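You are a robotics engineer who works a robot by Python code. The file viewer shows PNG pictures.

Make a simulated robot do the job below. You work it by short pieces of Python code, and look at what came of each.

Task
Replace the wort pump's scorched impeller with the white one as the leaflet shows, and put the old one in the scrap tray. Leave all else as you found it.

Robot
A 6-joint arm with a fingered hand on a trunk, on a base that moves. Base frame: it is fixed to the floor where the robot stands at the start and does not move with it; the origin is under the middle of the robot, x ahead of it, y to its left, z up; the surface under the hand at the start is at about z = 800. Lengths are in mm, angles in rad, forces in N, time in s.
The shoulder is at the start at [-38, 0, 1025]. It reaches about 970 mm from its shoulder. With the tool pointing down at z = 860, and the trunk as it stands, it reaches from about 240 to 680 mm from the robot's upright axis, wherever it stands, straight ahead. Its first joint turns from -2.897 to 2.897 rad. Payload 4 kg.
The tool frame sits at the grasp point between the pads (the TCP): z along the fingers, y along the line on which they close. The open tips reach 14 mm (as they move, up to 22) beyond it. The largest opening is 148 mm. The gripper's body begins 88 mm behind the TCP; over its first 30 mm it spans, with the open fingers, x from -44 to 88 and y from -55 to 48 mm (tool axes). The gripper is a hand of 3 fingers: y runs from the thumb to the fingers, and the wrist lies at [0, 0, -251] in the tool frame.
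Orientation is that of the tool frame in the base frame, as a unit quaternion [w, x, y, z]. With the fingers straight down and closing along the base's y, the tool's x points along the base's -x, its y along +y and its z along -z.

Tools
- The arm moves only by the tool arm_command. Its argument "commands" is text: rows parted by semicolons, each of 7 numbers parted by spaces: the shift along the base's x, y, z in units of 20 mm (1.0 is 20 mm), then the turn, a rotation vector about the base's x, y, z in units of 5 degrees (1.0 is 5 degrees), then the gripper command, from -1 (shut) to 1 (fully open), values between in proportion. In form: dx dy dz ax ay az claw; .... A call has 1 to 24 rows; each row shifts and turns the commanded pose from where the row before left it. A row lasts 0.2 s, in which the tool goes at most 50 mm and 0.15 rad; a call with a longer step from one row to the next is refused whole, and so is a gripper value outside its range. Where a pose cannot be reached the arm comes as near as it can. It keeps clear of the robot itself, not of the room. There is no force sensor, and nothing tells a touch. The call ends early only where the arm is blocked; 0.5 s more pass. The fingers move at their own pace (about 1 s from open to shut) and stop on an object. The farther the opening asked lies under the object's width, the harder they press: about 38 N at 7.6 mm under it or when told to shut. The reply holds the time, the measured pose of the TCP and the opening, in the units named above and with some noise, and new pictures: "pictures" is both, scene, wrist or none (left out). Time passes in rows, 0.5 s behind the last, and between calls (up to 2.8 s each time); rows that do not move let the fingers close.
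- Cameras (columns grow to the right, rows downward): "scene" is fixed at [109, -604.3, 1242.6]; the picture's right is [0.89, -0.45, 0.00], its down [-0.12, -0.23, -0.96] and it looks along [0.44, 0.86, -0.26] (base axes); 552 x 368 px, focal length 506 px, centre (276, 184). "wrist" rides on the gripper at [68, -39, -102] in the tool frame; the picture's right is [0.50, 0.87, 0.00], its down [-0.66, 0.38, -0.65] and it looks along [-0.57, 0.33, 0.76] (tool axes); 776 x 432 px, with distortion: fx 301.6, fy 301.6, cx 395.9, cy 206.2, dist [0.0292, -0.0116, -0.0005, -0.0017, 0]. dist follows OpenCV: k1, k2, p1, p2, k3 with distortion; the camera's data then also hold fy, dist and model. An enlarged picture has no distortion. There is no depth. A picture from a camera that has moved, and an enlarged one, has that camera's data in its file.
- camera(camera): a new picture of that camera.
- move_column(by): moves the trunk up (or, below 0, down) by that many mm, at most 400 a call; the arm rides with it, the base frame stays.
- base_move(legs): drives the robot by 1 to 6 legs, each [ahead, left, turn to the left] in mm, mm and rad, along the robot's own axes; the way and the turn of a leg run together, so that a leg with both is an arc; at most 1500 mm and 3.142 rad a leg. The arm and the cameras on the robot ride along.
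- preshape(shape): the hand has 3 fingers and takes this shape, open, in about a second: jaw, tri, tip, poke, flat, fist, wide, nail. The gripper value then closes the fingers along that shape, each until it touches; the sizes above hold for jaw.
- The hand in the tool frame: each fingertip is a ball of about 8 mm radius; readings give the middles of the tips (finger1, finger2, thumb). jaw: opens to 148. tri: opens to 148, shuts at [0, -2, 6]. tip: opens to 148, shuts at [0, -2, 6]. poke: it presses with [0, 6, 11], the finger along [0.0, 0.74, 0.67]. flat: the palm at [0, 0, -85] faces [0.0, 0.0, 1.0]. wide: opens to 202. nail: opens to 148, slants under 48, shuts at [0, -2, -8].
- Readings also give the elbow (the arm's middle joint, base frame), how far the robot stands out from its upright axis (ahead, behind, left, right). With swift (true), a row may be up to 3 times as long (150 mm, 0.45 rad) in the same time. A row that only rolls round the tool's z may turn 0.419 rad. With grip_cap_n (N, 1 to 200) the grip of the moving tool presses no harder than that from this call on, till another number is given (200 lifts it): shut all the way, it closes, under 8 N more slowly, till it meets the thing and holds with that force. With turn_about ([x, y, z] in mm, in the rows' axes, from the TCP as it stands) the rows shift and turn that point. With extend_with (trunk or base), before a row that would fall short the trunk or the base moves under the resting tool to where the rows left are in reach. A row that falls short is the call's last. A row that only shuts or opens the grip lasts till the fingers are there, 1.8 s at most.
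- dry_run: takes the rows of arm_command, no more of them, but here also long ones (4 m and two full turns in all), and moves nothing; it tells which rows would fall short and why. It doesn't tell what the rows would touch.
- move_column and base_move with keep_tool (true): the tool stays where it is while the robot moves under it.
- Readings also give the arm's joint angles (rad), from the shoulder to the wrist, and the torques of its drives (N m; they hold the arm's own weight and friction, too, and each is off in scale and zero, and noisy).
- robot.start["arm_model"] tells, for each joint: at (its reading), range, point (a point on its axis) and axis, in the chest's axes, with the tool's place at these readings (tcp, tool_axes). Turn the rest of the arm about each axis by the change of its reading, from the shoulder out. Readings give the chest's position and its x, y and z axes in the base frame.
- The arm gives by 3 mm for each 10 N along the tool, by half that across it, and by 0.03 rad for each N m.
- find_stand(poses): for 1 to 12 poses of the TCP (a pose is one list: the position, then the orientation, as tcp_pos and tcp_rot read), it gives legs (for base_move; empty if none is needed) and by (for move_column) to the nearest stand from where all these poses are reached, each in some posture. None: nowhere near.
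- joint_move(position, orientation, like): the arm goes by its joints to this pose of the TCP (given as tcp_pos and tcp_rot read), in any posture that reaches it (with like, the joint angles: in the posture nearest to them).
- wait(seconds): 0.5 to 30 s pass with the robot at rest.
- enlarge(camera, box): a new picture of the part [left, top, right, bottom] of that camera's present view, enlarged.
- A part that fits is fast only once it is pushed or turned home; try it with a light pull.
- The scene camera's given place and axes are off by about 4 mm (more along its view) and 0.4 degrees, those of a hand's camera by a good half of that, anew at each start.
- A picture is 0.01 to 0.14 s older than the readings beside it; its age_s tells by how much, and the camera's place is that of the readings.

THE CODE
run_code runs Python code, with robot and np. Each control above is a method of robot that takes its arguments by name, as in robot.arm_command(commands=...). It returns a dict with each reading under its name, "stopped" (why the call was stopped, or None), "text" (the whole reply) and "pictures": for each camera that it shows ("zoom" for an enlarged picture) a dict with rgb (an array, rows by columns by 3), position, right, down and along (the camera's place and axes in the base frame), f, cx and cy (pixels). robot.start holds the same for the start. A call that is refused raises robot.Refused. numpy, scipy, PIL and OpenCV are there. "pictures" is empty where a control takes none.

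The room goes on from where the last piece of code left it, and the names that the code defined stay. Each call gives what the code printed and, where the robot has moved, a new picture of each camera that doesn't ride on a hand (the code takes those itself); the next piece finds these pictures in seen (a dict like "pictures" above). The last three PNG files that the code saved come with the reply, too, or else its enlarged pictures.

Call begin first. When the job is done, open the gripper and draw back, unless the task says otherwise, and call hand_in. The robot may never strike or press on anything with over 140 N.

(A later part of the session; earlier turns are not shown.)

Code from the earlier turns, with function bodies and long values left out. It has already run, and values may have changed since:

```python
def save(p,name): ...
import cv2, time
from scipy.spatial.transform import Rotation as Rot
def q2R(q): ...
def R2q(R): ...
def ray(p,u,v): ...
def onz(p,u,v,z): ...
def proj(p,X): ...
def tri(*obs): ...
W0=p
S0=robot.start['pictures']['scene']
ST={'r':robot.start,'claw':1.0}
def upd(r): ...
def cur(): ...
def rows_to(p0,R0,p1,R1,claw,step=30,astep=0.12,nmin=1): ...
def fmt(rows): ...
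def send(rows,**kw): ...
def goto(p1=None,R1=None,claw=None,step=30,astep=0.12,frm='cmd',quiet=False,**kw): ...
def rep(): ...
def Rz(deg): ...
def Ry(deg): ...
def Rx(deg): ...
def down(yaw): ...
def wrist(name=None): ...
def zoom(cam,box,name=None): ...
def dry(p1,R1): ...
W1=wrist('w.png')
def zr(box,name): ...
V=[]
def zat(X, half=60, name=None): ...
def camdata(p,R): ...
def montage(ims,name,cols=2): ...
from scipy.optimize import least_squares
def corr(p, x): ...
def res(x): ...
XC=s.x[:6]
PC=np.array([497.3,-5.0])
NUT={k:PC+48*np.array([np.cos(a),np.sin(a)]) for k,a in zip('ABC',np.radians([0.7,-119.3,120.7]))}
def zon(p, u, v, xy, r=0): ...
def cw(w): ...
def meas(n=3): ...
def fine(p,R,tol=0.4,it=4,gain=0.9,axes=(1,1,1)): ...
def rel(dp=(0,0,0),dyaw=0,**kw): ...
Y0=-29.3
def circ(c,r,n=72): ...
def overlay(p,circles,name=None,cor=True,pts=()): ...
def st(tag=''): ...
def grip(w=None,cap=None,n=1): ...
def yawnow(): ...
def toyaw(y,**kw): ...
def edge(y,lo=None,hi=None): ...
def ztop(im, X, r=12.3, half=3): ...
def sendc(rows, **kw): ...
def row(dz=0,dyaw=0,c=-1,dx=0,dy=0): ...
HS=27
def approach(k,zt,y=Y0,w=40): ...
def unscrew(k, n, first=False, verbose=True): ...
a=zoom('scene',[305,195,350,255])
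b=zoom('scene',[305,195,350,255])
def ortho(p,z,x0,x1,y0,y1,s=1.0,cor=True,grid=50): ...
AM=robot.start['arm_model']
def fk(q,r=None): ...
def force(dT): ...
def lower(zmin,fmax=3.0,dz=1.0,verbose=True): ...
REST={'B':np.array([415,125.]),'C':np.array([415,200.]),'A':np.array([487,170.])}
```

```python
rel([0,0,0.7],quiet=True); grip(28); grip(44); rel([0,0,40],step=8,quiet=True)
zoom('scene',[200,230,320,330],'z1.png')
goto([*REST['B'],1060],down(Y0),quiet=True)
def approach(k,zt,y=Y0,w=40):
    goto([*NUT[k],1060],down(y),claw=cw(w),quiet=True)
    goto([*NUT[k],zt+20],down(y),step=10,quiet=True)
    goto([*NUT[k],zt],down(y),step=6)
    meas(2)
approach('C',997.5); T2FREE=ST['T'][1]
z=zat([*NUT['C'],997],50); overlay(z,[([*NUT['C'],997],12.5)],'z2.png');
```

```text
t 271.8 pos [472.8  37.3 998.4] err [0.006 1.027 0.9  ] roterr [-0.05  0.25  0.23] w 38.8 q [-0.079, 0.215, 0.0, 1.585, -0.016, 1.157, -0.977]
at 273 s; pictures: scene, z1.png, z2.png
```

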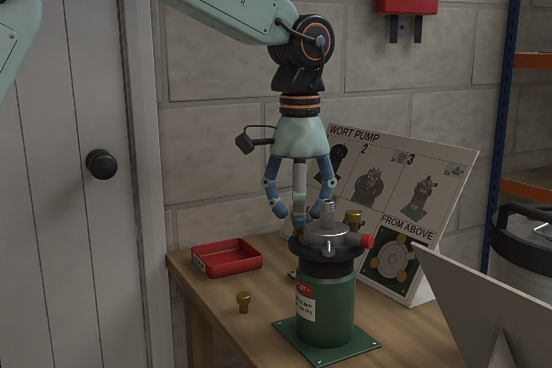

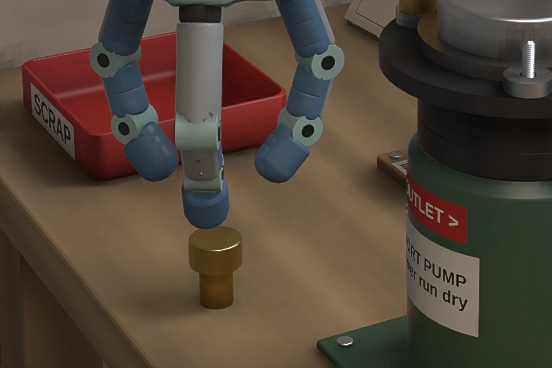

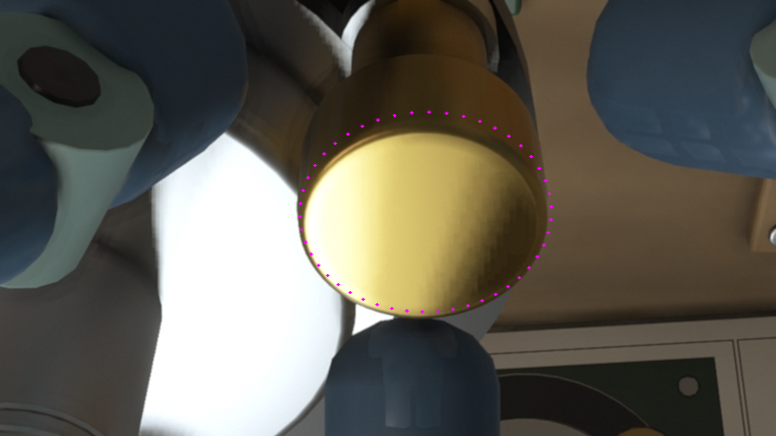

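```python
toyaw(Y0-HS)
s=unscrew('C',32,first=True); print(s)
zoom('scene',[280,195,340,255],'z1.png')
```

```text
54 [474.2, 36.4, 998.6] ez -2.9 T2 -20.92 T4 -10.93 T7 -0.06 w 18.9
108 [473.7, 36.8, 998.7] ez -2.9 T2 -20.21 T4 -10.76 T7 -0.1 w 21.4
162 [474.3, 36.9, 998.5] ez -3.2 T2 -21.11 T4 -11.93 T7 -0.1 w 20.4
216 [474.2, 36.5, 999.0] ez -2.8 T2 -20.41 T4 -10.65 T7 -0.09 w 20.0
270 [474.4, 36.9, 998.6] ez -3.3 T2 -20.31 T4 -9.82 T7 -0.05 w 20.8
324 [474.5, 36.8, 998.7] ez -3.4 T2 -20.38 T4 -9.84 T7 -0.09 w 19.9
378 [474.1, 36.7, 998.7] ez -3.5 T2 -20.48 T4 -11.12 T7 -0.07 w 20.8
432 [472.6, 35.8, 999.3] ez -3.0 T2 -21.03 T4 -10.02 T7 -0.14 w 20.7
486 [473.3, 36.8, 999.9] ez -2.5 T2 -20.69 T4 -11.32 T7 -0.06 w 19.7
540 [473.6, 36.5, 1000.1] ez -2.4 T2 -20.12 T4 -9.88 T7 -0.08 w 18.6
594 [473.2, 36.9, 1000.4] ez -2.2 T2 -20.72 T4 -11.04 T7 -0.07 w 20.3
648 [473.4, 36.6, 999.8] ez -2.9 T2 -20.05 T4 -9.06 T7 -0.08 w 20.6
702 [473.5, 37.1, 1000.1] ez -2.7 T2 -21.03 T4 -10.9 T7 -0.07 w 21.2
756 [473.6, 36.3, 1000.1] ez -2.9 T2 -20.65 T4 -9.95 T7 -0.1 w 20.1
810 [471.6, 36.1, 999.8] ez -3.3 T2 -20.46 T4 -11.98 T7 -0.08 w 21.0
864 [472.8, 36.3, 998.9] ez -4.3 T2 -20.5 T4 -11.0 T7 -0.08 w 20.1
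918 [472.5, 36.3, 999.5] ez -3.8 T2 -20.62 T4 -10.78 T7 -0.07 w 19.6
972 [473.1, 36.5, 1000.1] ez -3.3 T2 -19.94 T4 -11.52 T7 -0.12 w 22.9
1026 [473.4, 36.0, 1000.5] ez -3.0 T2 -20.64 T4 -10.87 T7 -0.07 w 22.1
1080 [472.9, 36.7, 1000.1] ez -3.5 T2 -20.47 T4 -10.08 T7 -0.08 w 21.1
1134 [472.6, 36.4, 999.9] ez -3.8 T2 -19.78 T4 -9.82 T7 -0.06 w 19.9
1188 [472.8, 36.5, 1000.4] ez -3.5 T2 -20.43 T4 -10.98 T7 -0.06 w 22.6
1242 [473.8, 35.1, 1000.1] ez -3.9 T2 -20.59 T4 -10.76 T7 -0.07 w 18.5
1296 [474.0, 35.6, 1000.4] ez -3.7 T2 -19.83 T4 -9.73 T7 -0.09 w 18.8
1350 [472.6, 37.3, 1000.5] ez -3.7 T2 -20.79 T4 -10.62 T7 -0.07 w 20.5
1404 [474.1, 35.3, 1001.3] ez -3.0 T2 -20.52 T4 -10.95 T7 -0.07 w 22.1
1458 [473.9, 35.2, 1001.7] ez -2.7 T2 -20.1 T4 -10.11 T7 -0.05 w 20.3
1512 [472.9, 35.8, 1005.2] ez 0.7 T2 -16.05 T4 -8.14 T7 -0.06 w 21.4
free?
at 399 s; pictures: scene, z1.png
```

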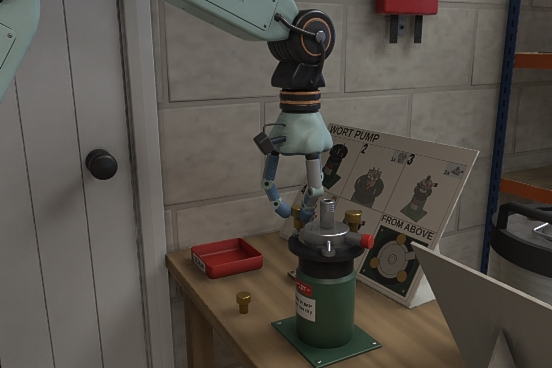

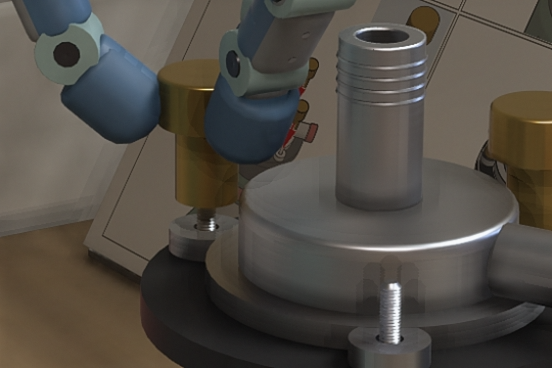

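```python
def park(k):
    toyaw(Y0); rel([0,0,16],step=3,quiet=True); rel([0,0,65],step=15,quiet=True)
    goto([*REST[k],1085],down(Y0),quiet=True); goto([*REST[k],860],down(Y0),step=25,quiet=True)
    goto([*REST[k],837],down(Y0),step=5)
    ok=lower(826,2.5); print(ok)
    if ok:
        rel([0,0,0.5],quiet=True); grip(28); grip(42); rel([0,0,40],step=8,quiet=True)
        goto([*REST[k],1060],down(Y0),quiet=True)
    return ok
if park('C'):
    approach('A',997.5); T2FREE=ST['T'][1]
    z=zat([*NUT['A'],997],70); overlay(z,[([*NUT['A'],997],12.5)],'z2.png');
```

```text
t 408.2 pos [415.2 199.5 837. ] err [ 0.2 -0.5  0. ] roterr [ 0.08 -0.14 -0.02] w 20.7 q [-0.431, 0.403, 0.0, 1.831, -0.115, 0.74, -0.548]
cmd 836.0 [417.1, 200.0, 835.6] [ 0.2 -0.  -0.3] 20.7
cmd 835.0 [417.1, 200.0, 835.6] [ 0.3  0.1 -1.3] 20.7
cmd 834.0 [415.2, 200.4, 834.9] [ 0.2 -0.1 -0.5] 20.7
cmd 833.0 [414.8, 199.7, 833.3] [ 0.  -0.3  0.5] 20.7
cmd 832.0 [414.8, 199.5, 833.4] [ 0.3  0.2 -1.2] 20.7
cmd 831.0 [415.3, 200.4, 831.8] [ 0.1 -0.1 -0.4] 20.7
cmd 830.0 [416.1, 199.4, 831.4] [-0.3 -0.2 -0.7] 20.7
cmd 829.0 [416.1, 199.3, 831.3] [ 0.6  0.3 -4.1] 20.7
True
t 422.4 pos [545.2  -4.1 998.6] err [-0.096  0.314  1.1  ] roterr [ 0.08 -0.14 -0.02] w 40.9 q [0.007, 0.41, 0.0, 1.269, 0.003, 1.274, -1.066]
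at 423 s; pictures: scene, z2.png
```

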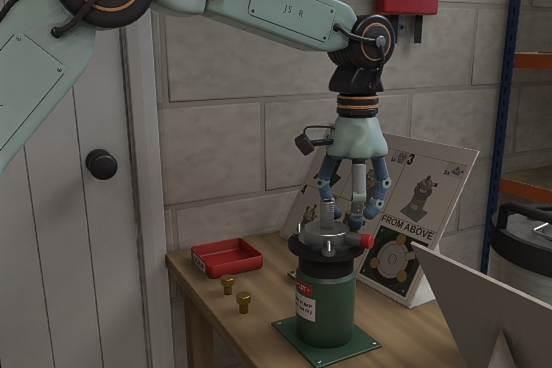

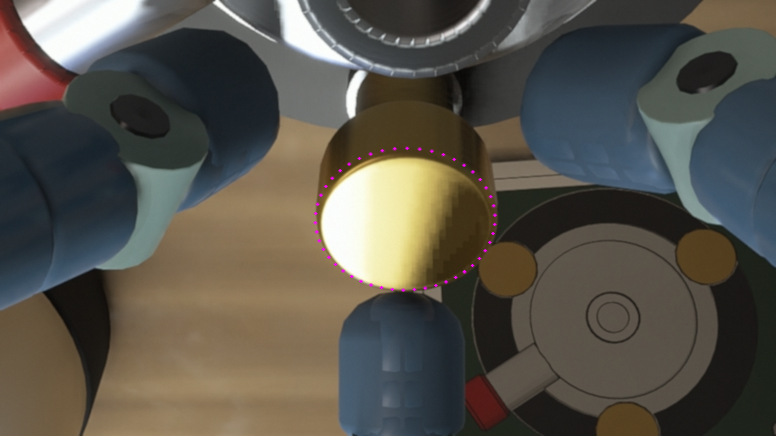

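```python
toyaw(Y0-HS)
s=unscrew('A',32,first=True); print(s)
zoom('scene',[320,195,380,255],'z1.png')
```

```text
54 [545.0, -3.9, 998.9] ez -2.6 T2 -23.32 T4 -10.2 T7 -0.06 w 22.5
108 [546.9, -3.4, 997.4] ez -4.2 T2 -24.3 T4 -10.39 T7 -0.08 w 21.7
162 [546.4, -3.0, 997.8] ez -3.9 T2 -23.17 T4 -10.17 T7 -0.05 w 19.8
216 [545.8, -3.2, 999.5] ez -2.3 T2 -24.6 T4 -11.82 T7 -0.12 w 18.9
270 [545.8, -3.0, 999.2] ez -2.7 T2 -23.92 T4 -10.3 T7 -0.06 w 19.6
324 [545.9, -2.9, 999.4] ez -2.7 T2 -23.54 T4 -11.34 T7 -0.07 w 22.2
378 [545.2, -3.8, 999.9] ez -2.3 T2 -24.1 T4 -11.1 T7 -0.12 w 18.2
432 [546.5, -3.6, 999.9] ez -2.4 T2 -24.24 T4 -11.05 T7 -0.06 w 21.6
486 [546.9, -4.5, 999.2] ez -3.2 T2 -24.12 T4 -10.64 T7 -0.07 w 20.3
540 [546.0, -4.0, 998.7] ez -3.8 T2 -24.49 T4 -10.66 T7 -0.07 w 20.8
594 [546.2, -3.6, 998.9] ez -3.7 T2 -24.6 T4 -10.26 T7 -0.14 w 21.1
648 [544.6, -4.4, 999.1] ez -3.6 T2 -24.35 T4 -11.06 T7 -0.07 w 19.1
702 [545.0, -4.6, 999.2] ez -3.6 T2 -24.48 T4 -10.57 T7 -0.07 w 20.6
756 [545.0, -4.7, 999.2] ez -3.8 T2 -24.08 T4 -10.63 T7 -0.06 w 22.7
810 [544.8, -4.6, 999.6] ez -3.5 T2 -24.49 T4 -10.73 T7 -0.05 w 22.2
864 [544.9, -4.8, 999.0] ez -4.2 T2 -25.12 T4 -11.19 T7 -0.06 w 19.3
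918 [545.1, -4.9, 999.4] ez -3.9 T2 -26.17 T4 -12.36 T7 -0.08 w 20.9
972 [545.4, -3.8, 1000.3] ez -3.1 T2 -23.24 T4 -9.89 T7 -0.05 w 22.5
1026 [545.8, -5.0, 1000.4] ez -3.1 T2 -23.92 T4 -10.69 T7 -0.1 w 17.9
1080 [546.0, -2.9, 1000.4] ez -3.2 T2 -23.58 T4 -10.72 T7 -0.14 w 21.2
1134 [546.4, -5.3, 999.7] ez -4.0 T2 -24.09 T4 -10.78 T7 -0.07 w 17.3
1188 [546.1, -5.1, 1000.0] ez -3.9 T2 -24.01 T4 -10.79 T7 -0.07 w 18.1
1242 [546.1, -4.5, 1000.5] ez -3.5 T2 -23.38 T4 -9.61 T7 -0.05 w 20.3
1296 [545.9, -4.5, 1000.8] ez -3.3 T2 -23.6 T4 -9.98 T7 -0.06 w 20.4
1350 [546.2, -4.4, 1000.8] ez -3.4 T2 -24.27 T4 -11.37 T7 -0.05 w 21.3
1404 [547.9, -4.1, 1001.3] ez -3.0 T2 -23.22 T4 -10.88 T7 -0.07 w 22.0
1458 [545.4, -4.5, 1001.4] ez -3.0 T2 -23.83 T4 -9.8 T7 -0.07 w 17.5
1512 [546.6, -5.0, 1005.1] ez 0.6 T2 -19.56 T4 -7.9 T7 -0.03 w 18.7
free?
at 549 s; pictures: scene, z1.png
```

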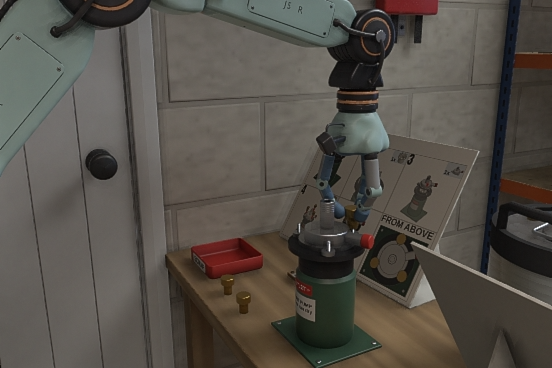

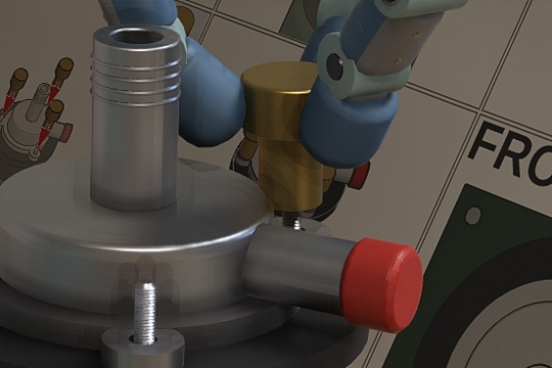

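```python
if park('A'):
    goto([*PC,1060],down(Y0),quiet=True)
    REFCOV=zat([*PC,975],90,'z1.png')
    REFS=zoom('scene',[278,190,378,270],'z2.png')
```

```text
t 559.1 pos [487.  170.1 837.9] err [0.  0.1 0.9] roterr [ 0.11 -0.03 -0.13] w 18.7 q [-0.323, 0.513, 0.0, 1.606, -0.077, 0.843, -0.688]
cmd 836.0 [488.5, 169.3, 836.3] [-0.1  0.2  0.1] 18.7
cmd 835.0 [488.3, 168.8, 836.0] [-0.   0.5 -0.4] 18.7
cmd 834.0 [487.4, 170.9, 833.9] [-0.2  0.1  0.2] 18.7
cmd 833.0 [487.1, 170.5, 832.8] [-0.1  0.   0.2] 18.7
cmd 832.0 [488.1, 170.1, 831.4] [-0.3  0.   0.6] 18.7
cmd 831.0 [488.1, 170.1, 831.5] [-0.1  0.2 -0.1] 18.7
cmd 830.0 [488.2, 171.2, 831.5] [-0.3  0.  -0.8] 18.9
cmd 829.0 [488.2, 171.2, 831.3] [-0.3 -0.2 -2.7] 18.8
True
at 573 s; pictures: scene, z1.png, z2.png
```

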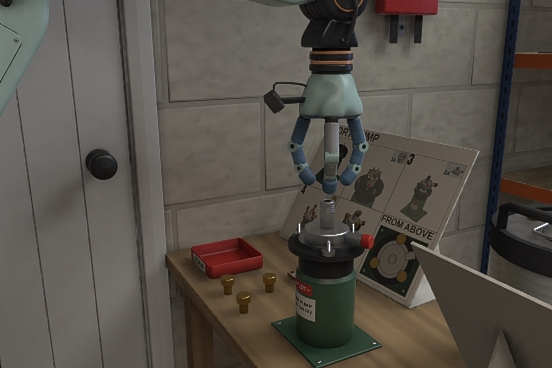

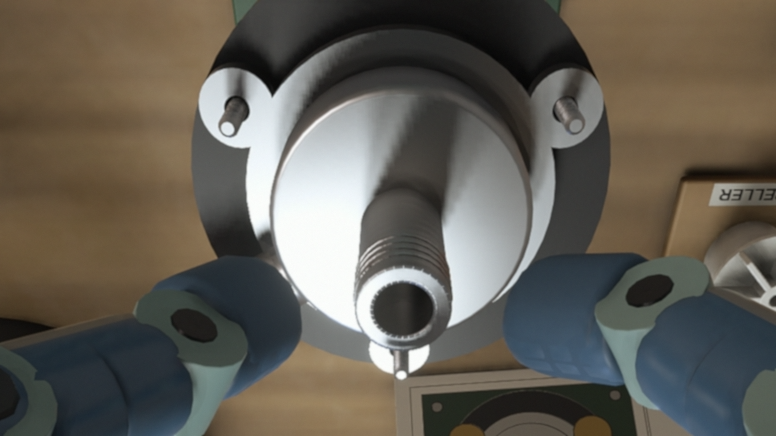

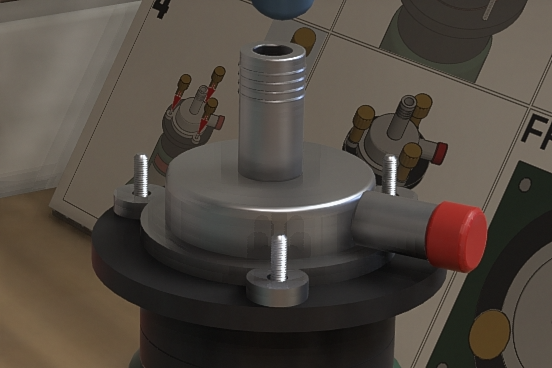

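```python
goto([*PC,1005],down(Y0),step=8); meas(2); T0=ST['T'].copy()
grip(None,30); st(); print(force(ST['T']-T0))
COV0=zat([*PC,975],110,'z1.png')
for i in range(6):
    rel([0,0,2],quiet=True); r=ST['r']; F=force(np.array(r['joint torques'])-T0); print(ST['cmd'][0][2],r['tcp_pos'],F.round(1))
    if F[2]>15: break
zoom('scene',[278,180,378,270],'z2.png')
```

```text
t 574.7 pos [ 498.4   -4.  1003.9] err [ 1.1  1.  -1.1] roterr [-0.08  0.14 -0.13] w 41.9 q [0.009, 0.272, 0.0, 1.477, 0.002, 1.206, -1.066]
 pos [ 498.6   -4.2 1003.5] err [ 1.3  0.8 -1.5] rot [-0.1  0.1 -0.1] T [ -0.   -17.92   0.55  -8.65   0.11  -0.04  -0.08] w 15.1 F [[14.3, 9.1, 5.2], [-13.0, 6.7, 4.6], [0.3, -12.5, 5.2]]
[0.272 0.364 2.012]
1007.0 [498.1, -4.9, 1005.1] [0.2 0.8 2.3]
1009.0 [499.3, -4.8, 1008.8] [-0.2  1.2  2.5]
1011.0 [498.1, -5.2, 1011.5] [-0.1  0.8  2.7]
1013.0 [498.0, -4.9, 1013.5] [-0.2  1.1  3.1]
1015.0 [498.0, -3.9, 1014.3] [-0.9  1.4  2.4]
1017.0 [497.6, -5.8, 1016.5] [-0.6  1.1  2.4]
at 583 s; pictures: scene, z1.png, z2.png
```

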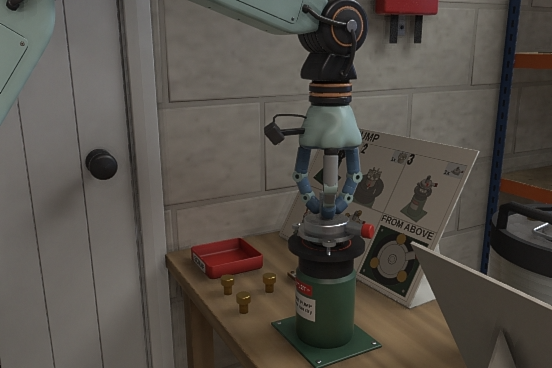

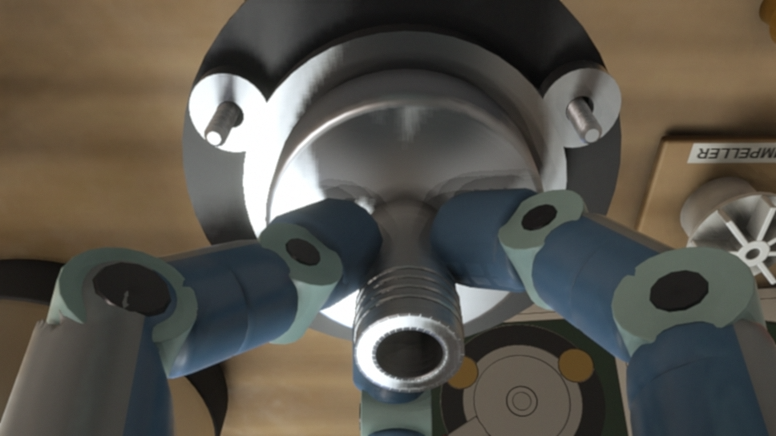

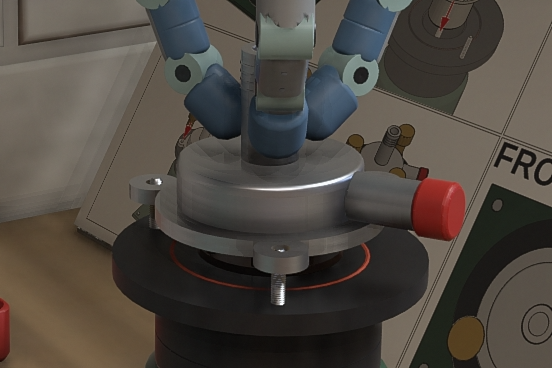

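```python
rel([0,0,18],step=3,quiet=True); st()
COV1=zoom('wrist',[200,60,600,285],'z1.png')
rel([0,0,45],step=10,quiet=True); st()
zoom('scene',[270,140,400,270],'z2.png')
```

```text
pos [ 497.8   -3.9 1034.6] err [ 0.5  1.1 -0.3] rot [-0.1  0.1 -0. ] T [  0.11 -16.47   0.61  -7.85   0.15   0.06  -0.09] w 0.1 F [[9.6, -11.9, 3.8], [9.6, 8.0, 1.8], [-0.2, 3.0, 1.4]]
 pos [ 497.3   -5.  1079.7] err [ 0.   0.  -0.3] rot [-0.1  0.1 -0. ] T [  0.16 -16.37   0.64  -7.95   0.03  -0.02  -0.07] w 0.1 F [[9.9, -10.2, 5.3], [11.7, 5.1, -1.3], [0.0, 1.2, 3.7]]
at 589 s; pictures: scene, z1.png, z2.png
```

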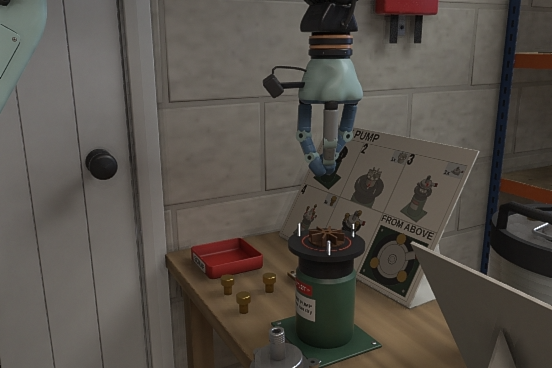

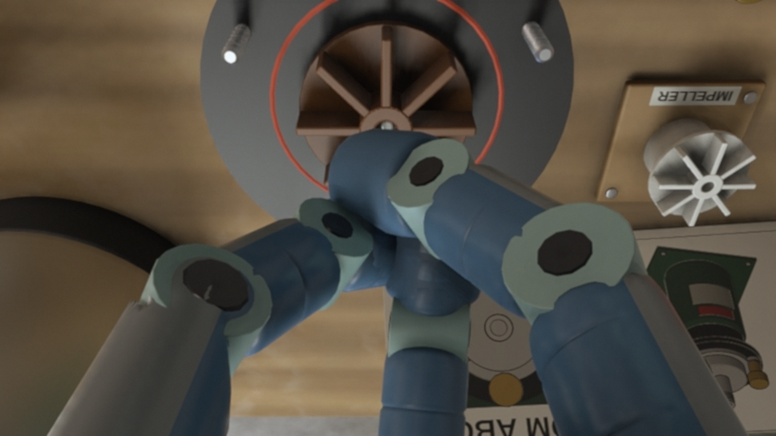

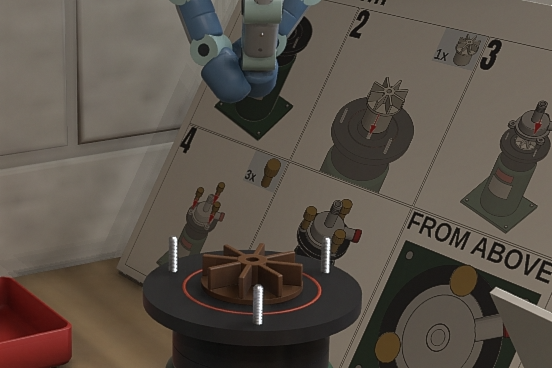

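```python
goto(claw=1); 
zoom('scene',[225,290,345,368],'z1.png')
goto([400,-70,1080],down(Y0)); 
W4=wrist('w.png')
print(onz(seen['scene'],278,329,865))
```

```text
t 592.4 pos [ 497.3   -5.  1079.7] err [ 0.   0.  -0.3] roterr [-0.08  0.14 -0.02] w 146.5 q [0.01, 0.236, 0.0, 1.314, 0.002, 1.405, -1.066]
t 593.8 pos [ 399.8  -68.2 1080.2] err [-0.2  1.8  0.2] roterr [ 0.    0.   -0.02] w 147.0 q [0.183, -0.016, 0.0, 1.672, 0.035, 1.3, -1.248]
[394.253 -51.331 865.   ]
at 594 s; pictures: scene, z1.png, w.png
```

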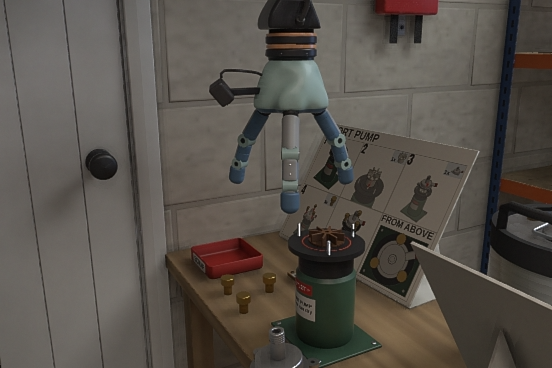

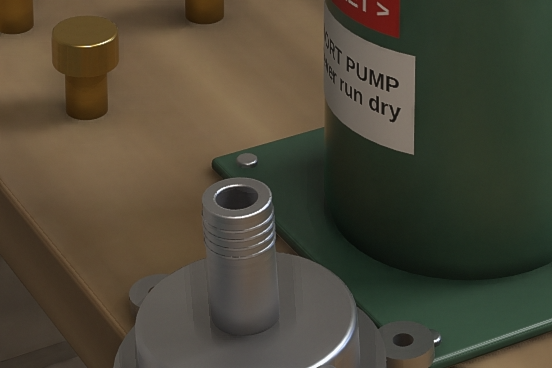

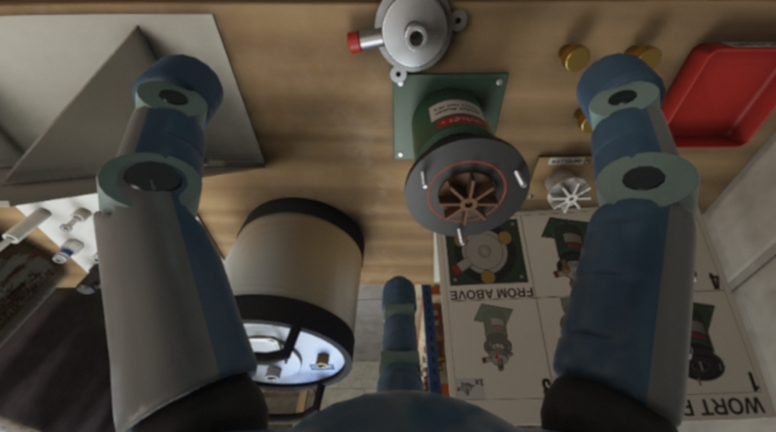

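```python
CV=[]
for p,y in [([340,-55,1020],-30),([395,-110,1020],60),([395,5,1020],-120)]:
    goto(p,down(y)); CV.append(zat([395,-52,820],62))
montage(CV,'m.png')
Zp=zoom('scene',[200,40,400,240],'z1.png')
```

```text
t 595.0 pos [ 340.   -56.7 1022.1] err [ 0.  -1.7  2.1] roterr [-0.11  0.03  0.09] w 147.0 q [0.166, -0.134, 0.0, 1.997, 0.033, 1.094, -1.229]
t 598.3 pos [ 394.1 -109.5 1020.5] err [-0.9  0.5  0.5] roterr [0.2  0.11 0.  ] w 147.0 q [0.284, 0.035, 0.0, 1.789, 0.061, 1.141, -2.925]
t 604.6 pos [ 395.8    6.2 1019.7] err [ 0.8  1.2 -0.3] roterr [-0.14 -0.21 -0.25] w 147.0 q [-0.019, -0.009, 0.0, 1.84, -0.005, 1.119, 0.548]
at 605 s; pictures: scene, m.png, z1.png
```

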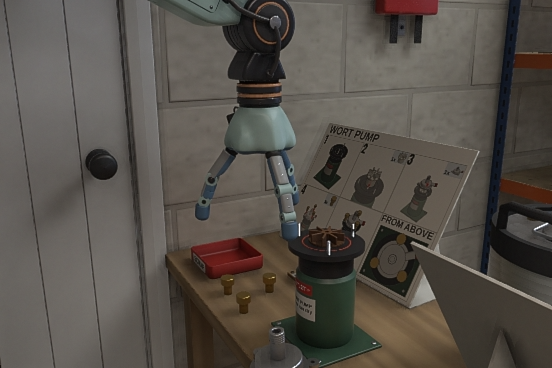

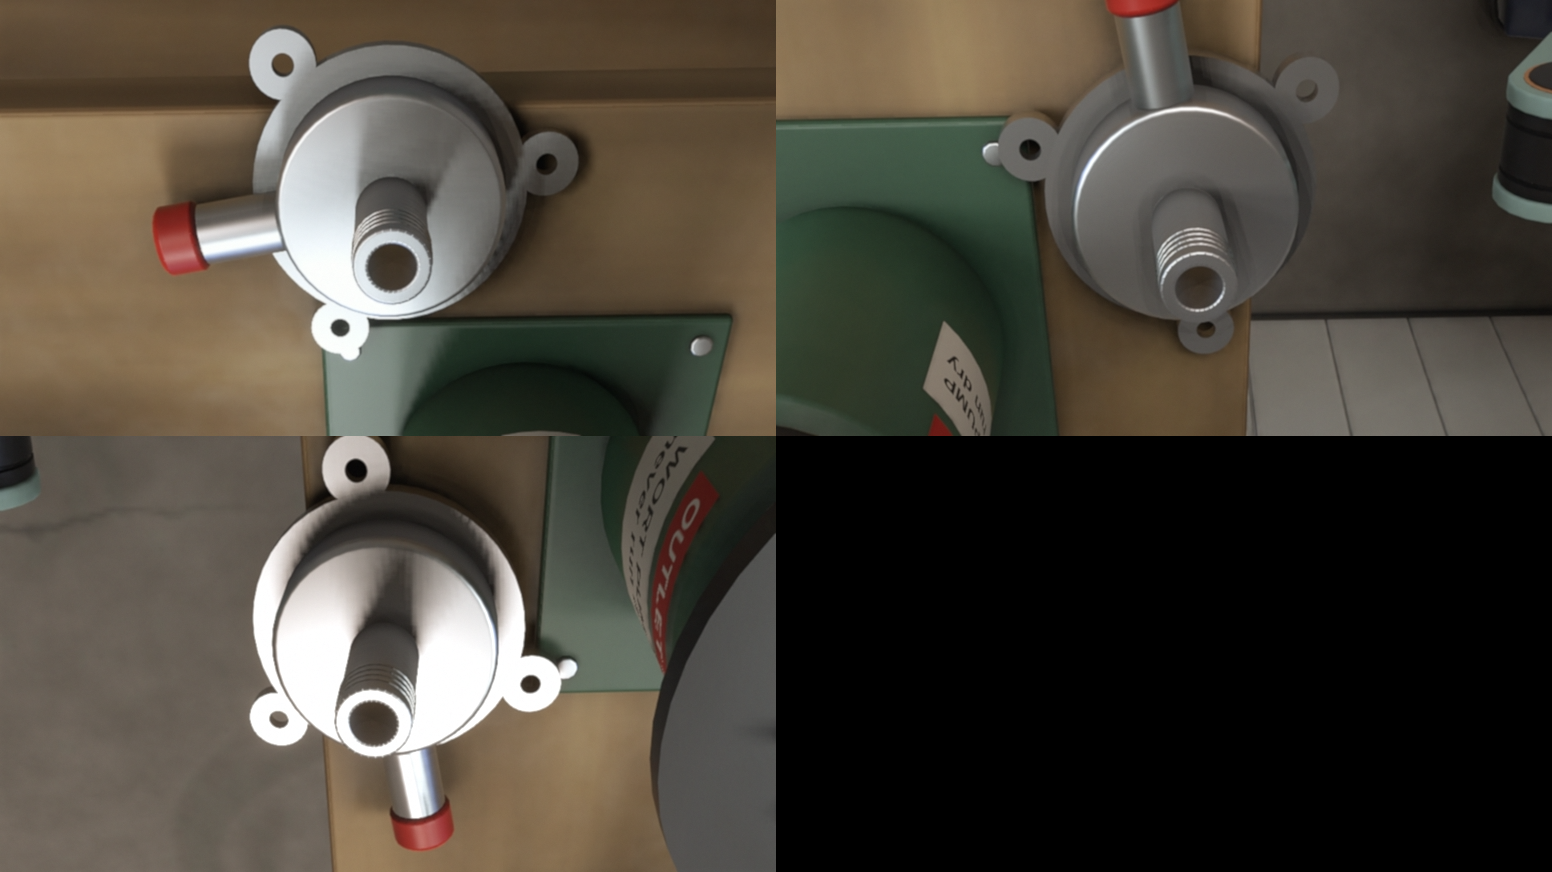

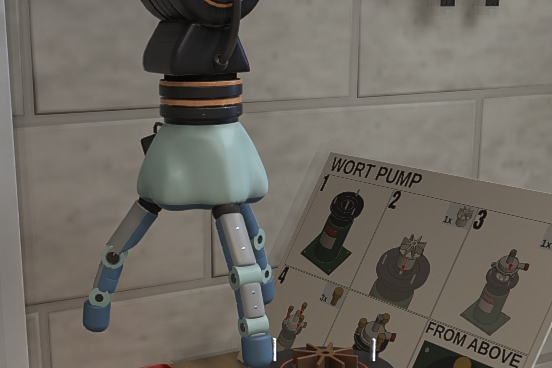

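```python
def sub(Z,i,u,v): return (corr(Z[i],XC),u-776*(i%2),v-436*(i//2))
ob={'I':[(391,266),(1199,288),(373,722)],'A':[(340,327),(1030,149),(530,684)],'B':[(282,64),(1307,89),(279,719)],'C':[(547,162),(1206,329),(356,470)]}
P={}
for k,o in ob.items():
    P[k],e=tri(*[sub(CV,i,*uv) for i,uv in enumerate(o)]); print(k,P[k],e)
MC={'I':[0,0,64.5],'A':[48,0,6],'B':[-24,-41.57,6],'C':[-24,41.57,6]}
def fitpose(obs,model,x0):
    def res(x):
        R=Rot.from_rotvec(x[3:]).as_matrix()
        return np.concatenate([proj(c,x[:3]+R@np.array(model[k]))[0]-[u,v] for k,c,u,v in obs])
    s=least_squares(res,x0); return s.x,s.fun
x,f=fitpose([(k,*sub(CV,i,*uv)) for k,o in ob.items() for i,uv in enumerate(o)],MC,[395,-52,803,0,0,-0.4])
RC=Rot.from_rotvec(x[3:]).as_matrix(); PCV=x[:3]
print(PCV,RC,f.round(1),np.degrees(np.arctan2(RC[1,0],RC[0,0])),np.degrees(np.arccos(RC[2,2])))
```

```text
I [386.59  -53.221 865.841] [1.0, 0.4, 0.8]
A [435.704 -69.259 811.344] [1.0, 0.5, 1.0]
B [354.397 -84.581 805.181] [1.1, 0.6, 1.0]
C [381.848  -6.037 807.308] [0.8, 0.5, 0.8]
[391.174 -53.292 801.768] [[ 0.941  0.331 -0.071]
 [-0.331  0.944  0.001]
 [ 0.067  0.023  0.997]] [ 0.4 -3.3 -0.7  1.9  2.4  2.6 -0.2 -3.  -0.4  1.6  3.3  0.7 -0.5 -4.
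 -0.7  2.2  2.6  1.3 -0.5 -2.9 -0.1  0.9  2.8  1.3] -19.394840938370702 4.072343505147835
at 605 s; pictures: none, as the robot has not moved
```

```python
GY=-55
Rg=RC@down(GY); pg=PCV+RC@[0,0,23]; ax=RC[:,2]
goto([385,-53,1020],down(-74),claw=cw(88))
dry(pg,Rg)
goto(pg+ax*130,Rg,step=15); goto(pg+ax*30,Rg,step=15)
wrist('w1.png')
goto(pg,Rg,step=5); st()
wrist('w2.png')
zoom('scene',[200,240,360,368],'z1.png')
```

```text
t 606.4 pos [ 385.8  -50.8 1019.5] err [ 0.8  2.2 -0.5] roterr [ 0.16  0.02 -0.06] w 88.0 q [0.138, -0.019, 0.0, 1.857, 0.031, 1.119, -0.428]
every row is in reach
fingertips at the last pose, as now bent (base frame): [[404.0, -2.0, 820.0], [427.0, -88.0, 821.0], [340.0, -66.0, 815.0]]
t 607.9 pos [380.3 -50.6 955.2] err [-0.009  2.592  0.819] roterr [-0.09  0.29 -0.29] w 88.6 q [0.141, 0.003, 0.0, 2.035, 0.045, 0.852, -0.433]
t 609.7 pos [387.1 -51.  854.8] err [-0.311  2.257  0.166] roterr [-0.11  0.45 -0.29] w 88.6 q [0.129, 0.192, 0.0, 2.119, 0.056, 0.579, -0.44]
t 611.4 pos [390.5 -51.3 825. ] err [0.959 1.977 0.291] roterr [-0.01  0.38 -0.44] w 88.6 q [0.129, 0.262, 0.0, 2.122, 0.063, 0.504, -0.449]
 pos [390.1 -51.1 825.1] err [0.6 2.2 0.4] rot [-0.   0.4 -0.4] T [  0.42 -14.42   0.65  -5.32   0.02  -0.07  -0.08] w 88.6 F [[45.0, 25.4, 5.9], [-44.9, 25.7, 6.1], [0.2, -51.0, 7.1]]
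at 612 s; pictures: scene, w1.png, w2.png, z1.png
```

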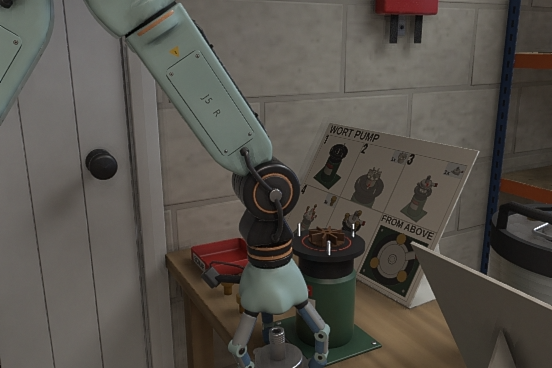

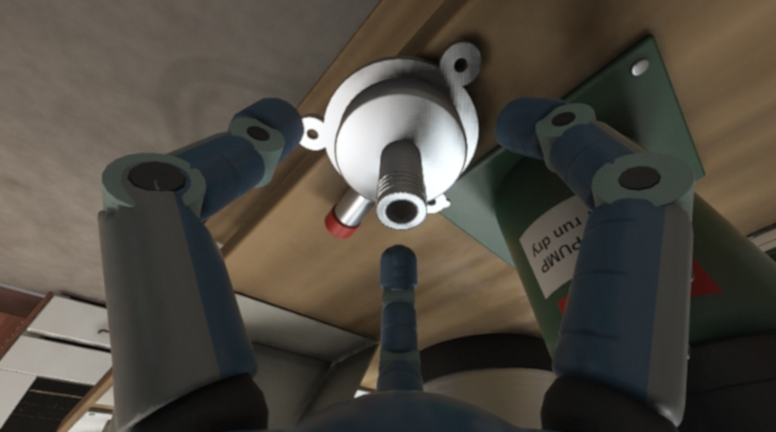

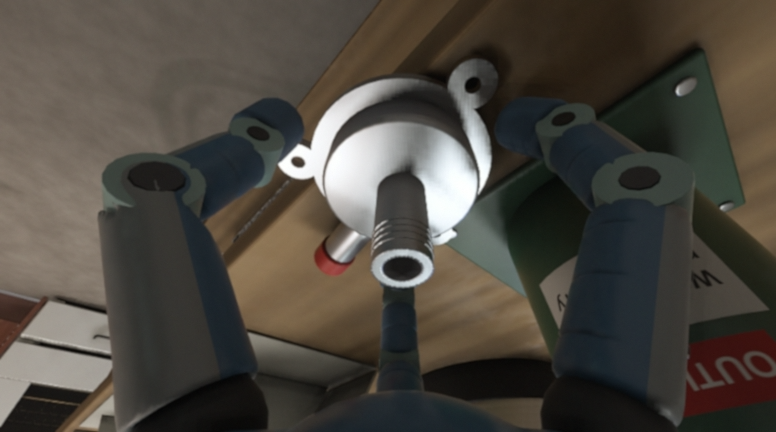

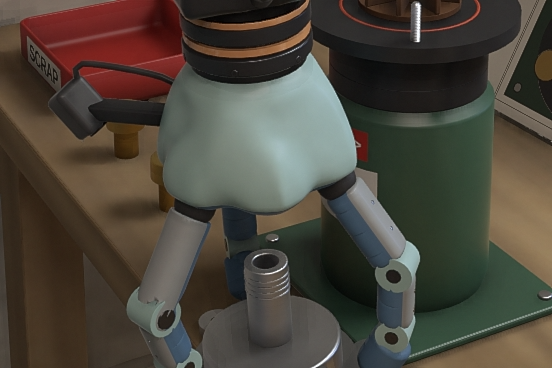

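```python
rel([0,-0.7,0],quiet=True)
T0=ST['T'].copy()
grip(74); grip(None,12); st()
wrist('w1.png')
rel(ax*4,step=2,quiet=True); st(); print(force(ST['T']-T0))
rel(ax*5,step=2,quiet=True); st(); print(force(ST['T']-T0))
wrist('w2.png')
zoom('scene',[220,290,340,368],'z1.png')
```

```text
pos [392.1 -52.7 825. ] err [2.6 1.3 0.3] rot [ 0.1  0.3 -0.3] T [  0.54 -15.56   0.63  -5.99   0.04  -0.14  -0.08] w 61.9 F [[33.3, 18.6, 5.7], [-33.7, 19.5, 6.2], [-0.1, -38.8, 5.5]]
 pos [390.8 -50.9 828.4] err [ 1.5  3.1 -0.3] rot [ 0.1  0.3 -0.3] T [  0.54 -15.43   0.57  -6.01   0.03  -0.16  -0.08] w 61.9 F [[33.3, 18.6, 5.7], [-33.7, 19.5, 6.2], [-0.1, -38.8, 5.5]]
[ 0.23  -0.172  2.273]
 pos [390.2 -51.7 835.1] err [1.2 2.3 1.4] rot [-0.1  0.3 -0.3] T [  0.5  -15.07   0.6   -6.2    0.02  -0.12  -0.09] w 61.8 F [[33.3, 18.6, 5.7], [-33.7, 19.8, 5.1], [-0.1, -38.8, 5.5]]
[ 0.5   -0.158  1.571]
at 621 s; pictures: scene, w1.png, w2.png, z1.png
```

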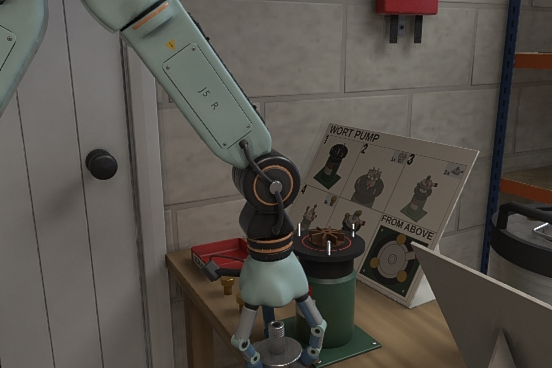

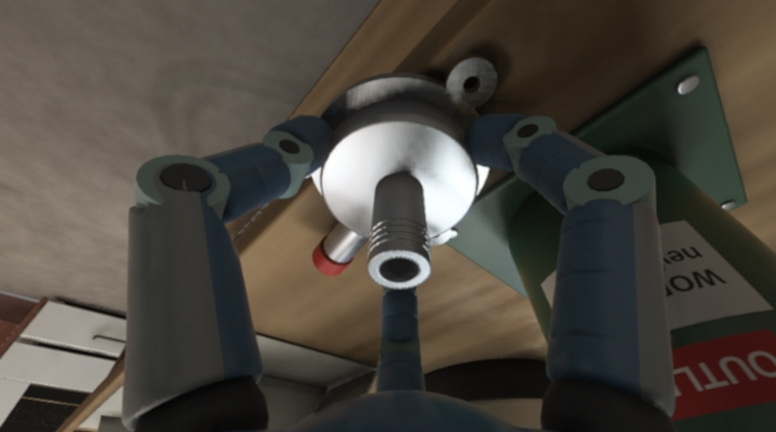

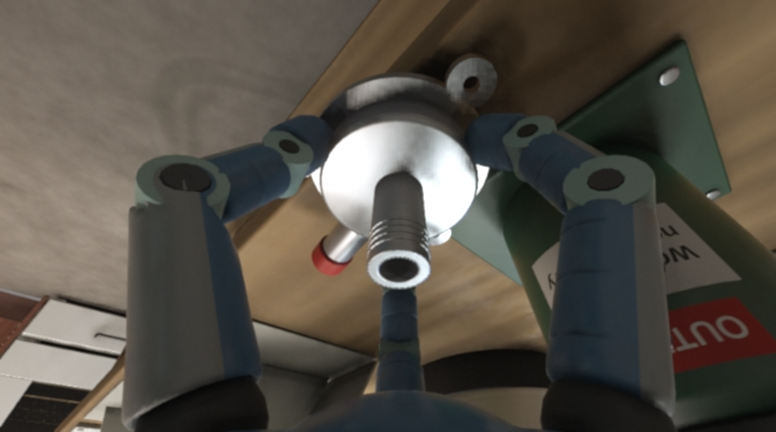

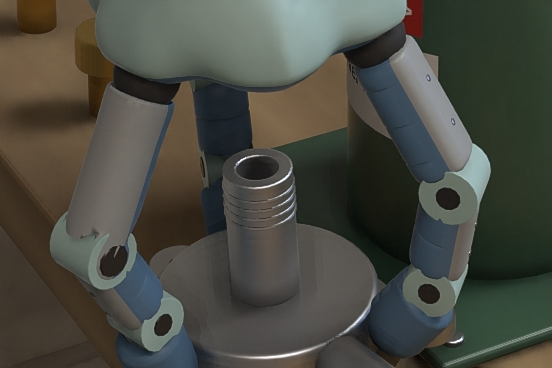

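```python
RCOV=np.array([450,-165.])
goto([395,-60,845],down(-74),step=4,astep=0.03,quiet=True)
goto([405,-135,845],down(-70),step=10,quiet=True)
goto([*RCOV,845],down(GY),step=10,astep=0.05); st()
goto([*RCOV,829],down(GY),step=4)
ok=lower(815,4.0); print(ok)
wrist('w1.png')
```

```text
t 626.0 pos [ 449.6 -163.4  844.5] err [-0.4  1.6 -0.5] roterr [ 0.    0.   -0.03] w 61.8 q [0.337, 0.422, 0.0, 1.754, 0.086, 0.791, -1.002]
 pos [ 449.9 -163.5  844.7] err [-0.1  1.5 -0.3] rot [-0.1 -0.1 -0. ] T [  1.26 -19.     0.57  -7.08   0.02  -0.06  -0.06] w 61.8 F [[32.6, 19.5, 5.7], [-33.7, 19.8, 5.1], [-0.1, -38.8, 5.5]]
t 628.0 pos [ 449.3 -163.4  829.7] err [-0.7  1.6  0.7] roterr [-0.05 -0.1  -0.03] w 61.8 q [0.335, 0.449, 0.0, 1.759, 0.087, 0.756, -1.002]
cmd 828.0 [450.5, -163.1, 829.0] [ 0.3 -0.1 -0.5] 61.8
cmd 827.0 [451.5, -164.4, 827.7] [ 0.4  0.  -0.5] 61.8
cmd 826.0 [450.5, -163.7, 826.6] [ 0.1 -0.2 -0.5] 61.9
cmd 825.0 [450.6, -163.3, 825.5] [ 0.2 -0.  -0.5] 61.9
cmd 824.0 [449.4, -163.0, 824.4] [-0.1  0.4  0.5] 61.9
cmd 823.0 [449.5, -163.3, 823.6] [ 0.3 -0.1 -0.8] 61.9
cmd 822.0 [450.1, -163.9, 823.1] [-0.2  0.3 -0.1] 61.9
cmd 821.0 [450.1, -163.9, 822.7] [-0.1  0.2 -4. ] 62.1
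True
at 633 s; pictures: scene, w1.png
```

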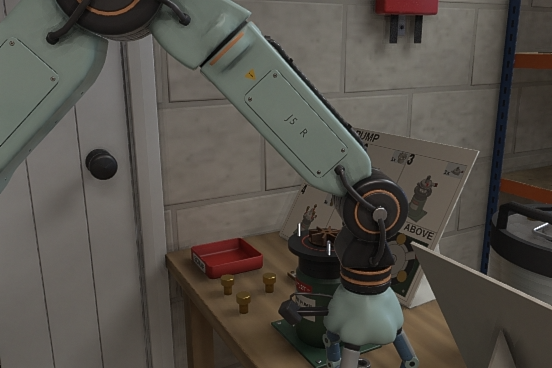

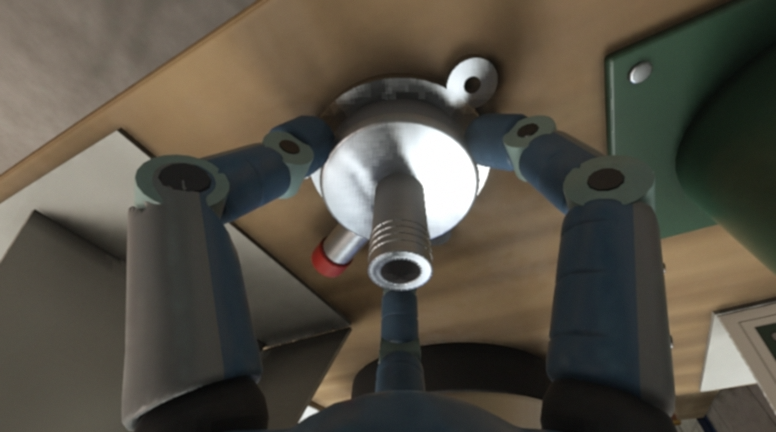

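```python
rel([0,0,0.7],quiet=True); grip(68); grip(86); rel([0,0,70],step=10,quiet=True)
goto([*RCOV,1040],down(GY),quiet=True)
IV=[]
for y in (-30,-150,60):
    goto([*PC,1030],down(y),claw=cw(90)); IV.append(zat([*PC,970],62))
montage(IV,'m.png')
goto([*PC,1080],down(-30))
ZI=zoom('scene',[290,210,365,265],'z1.png')
```

```text
t 639.6 pos [ 499.7   -2.6 1029.1] err [ 2.4  2.4 -0.9] roterr [-0.19  0.17 -0.27] w 89.2 q [0.003, 0.258, 0.0, 1.422, -0.003, 1.274, -1.045]
t 643.5 pos [ 497.7   -1.9 1030. ] err [0.4 3.1 0. ] roterr [ 0.14 -0.08 -0.09] w 89.2 q [0.007, 0.255, 0.0, 1.429, 0.003, 1.271, 1.042]
t 647.2 pos [ 497.3   -3.2 1029.9] err [ 0.   1.8 -0.1] roterr [ 0.17 -0.3  36.81] w 89.2 q [0.012, 0.251, 0.0, 1.435, 0.009, 1.264, 3.009]
t 647.6 pos [ 498.9   -5.1 1030.4] err [  1.6  -0.1 -49.6] roterr [  0.03  -0.45 126.32] w 89.2 q [0.016, 0.251, 0.0, 1.431, 0.01, 1.267, 3.014]
at 648 s; pictures: scene, m.png, z1.png
```

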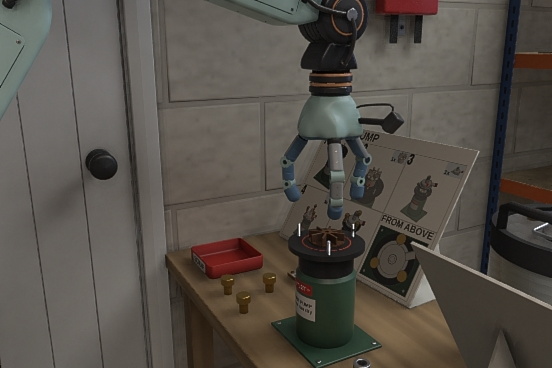

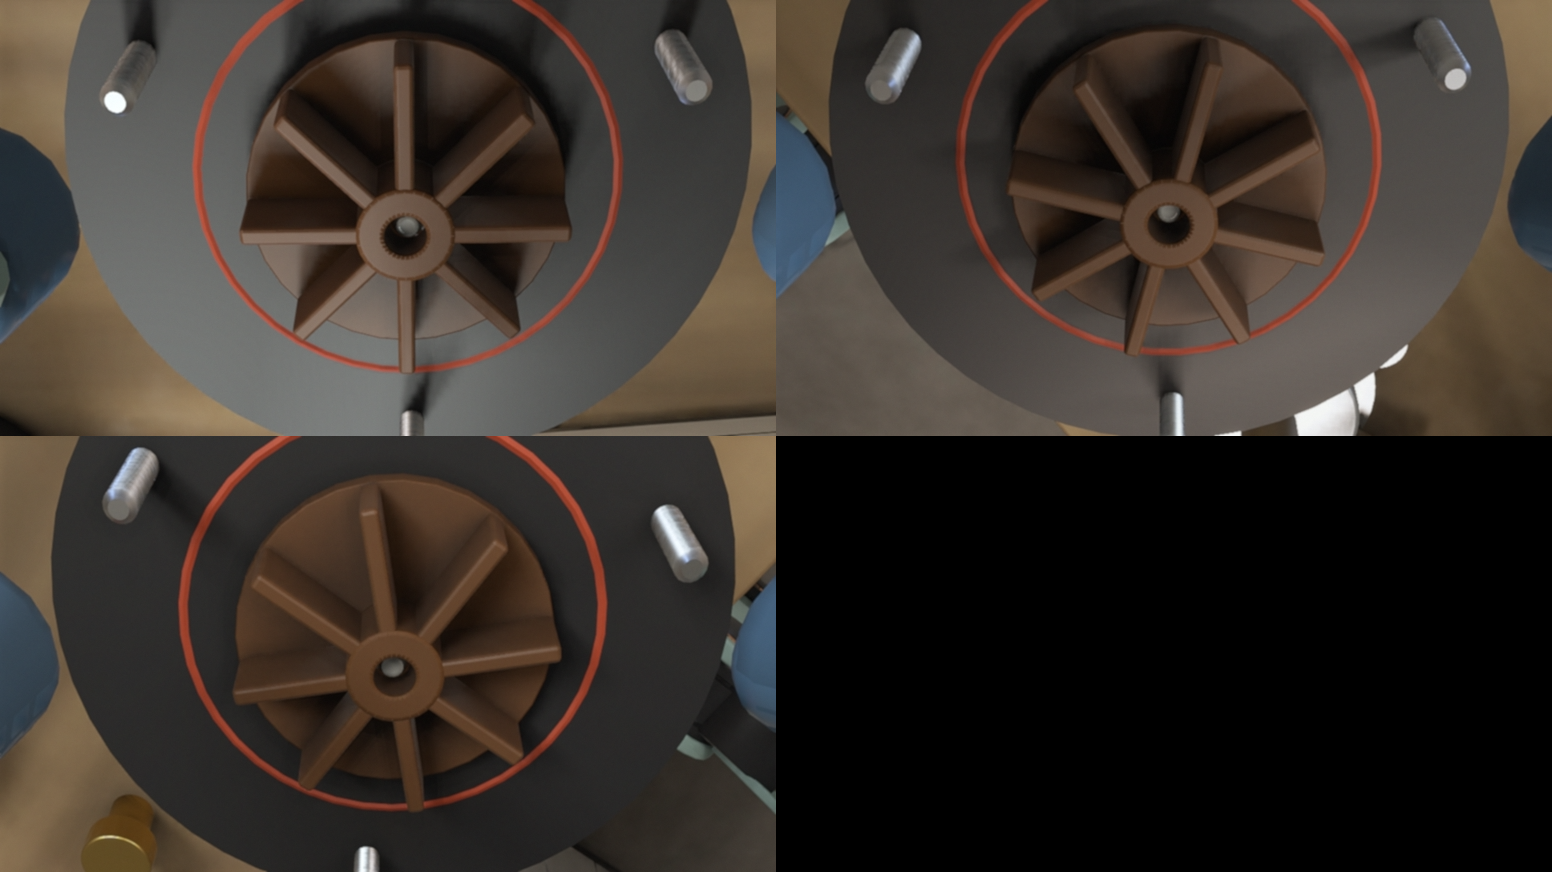

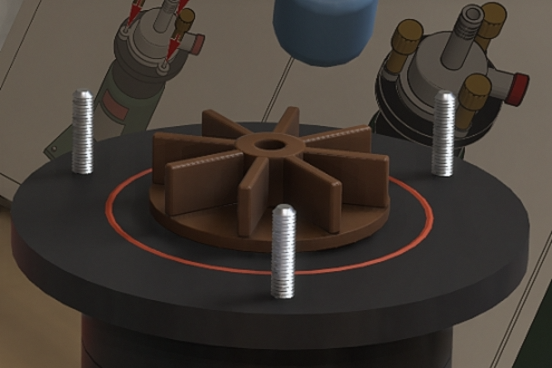

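```python
print(ST['r']['text'][:700])
pm,Rm=meas(3); ST['cmd']=(pm,Rm); print(yawnow())
def send(rows,**kw):
    for i in range(0,len(rows),24):
        r=upd(robot.arm_command(commands=fmt(rows[i:i+24]),**kw))
        extra=[l for l in r['text'].split('\n') if l.split(':')[0] not in r]
        if extra: print('NOTE',extra)
        if r['stopped'] or any('short' in l or 'reach' in l for l in extra):
            print('STOPPED',r['stopped']); ST['cmd']=cur(); ST['stop']=True; raise RuntimeError('stopped')
    ST['stop']=False
    return r
goto([*PC,1060],down(-170)); goto([*PC,1060],down(-30))
```

```text
clock: 647.6
tcp_pos: [498.9, -5.1, 1030.4]
tcp_rot: [-0.003, 0.745, -0.667, -0.001]
grip_width: 89.2
shape: tri
fingertips: [[45.3, 26.3, 6.2], [-45.5, 25.6, 5.8], [-0.2, -52.7, 5.8]]
joint angles: [0.016, 0.251, 0.0, 1.431, 0.01, 1.267, 3.014]
joint torques: [0.4, -16.08, 0.7, -8.08, 0.07, -0.02, -0.06]
elbow: [156.2, -2.4, 1347.1]
out of reach, approached as far as the arm can: row 1 (row 1: joint 6 at its end (1 is at the shoulder); short by 3.0 mm and 0.105 rad)
joints allow a turn about the tool's z of: [0.0, -5.934]
trunk travel left (down, up): [-175.0, 142.0]
robot x, y, heading: [-2.2, 1.8, 0.001]
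stands out: [579.0, 313.0, 331.0, 260.0]
chest position: [-68.3, -0.5, 1030.2]
chest 
96.32461271834975
t 652.3 pos [ 495.2   -5.8 1060.1] err [-2.1 -0.8  0.1] roterr [-0.48  0.19  0.1 ] w 89.2 q [0.007, 0.237, 0.0, 1.367, -0.005, 1.353, 1.388]
t 656.8 pos [ 495.4   -5.9 1059.9] err [-1.9 -0.9 -0.1] roterr [ 0.02 -0.36 -0.02] w 89.2 q [0.012, 0.23, 0.0, 1.379, 0.003, 1.335, -1.059]
at 657 s; pictures: scene
```

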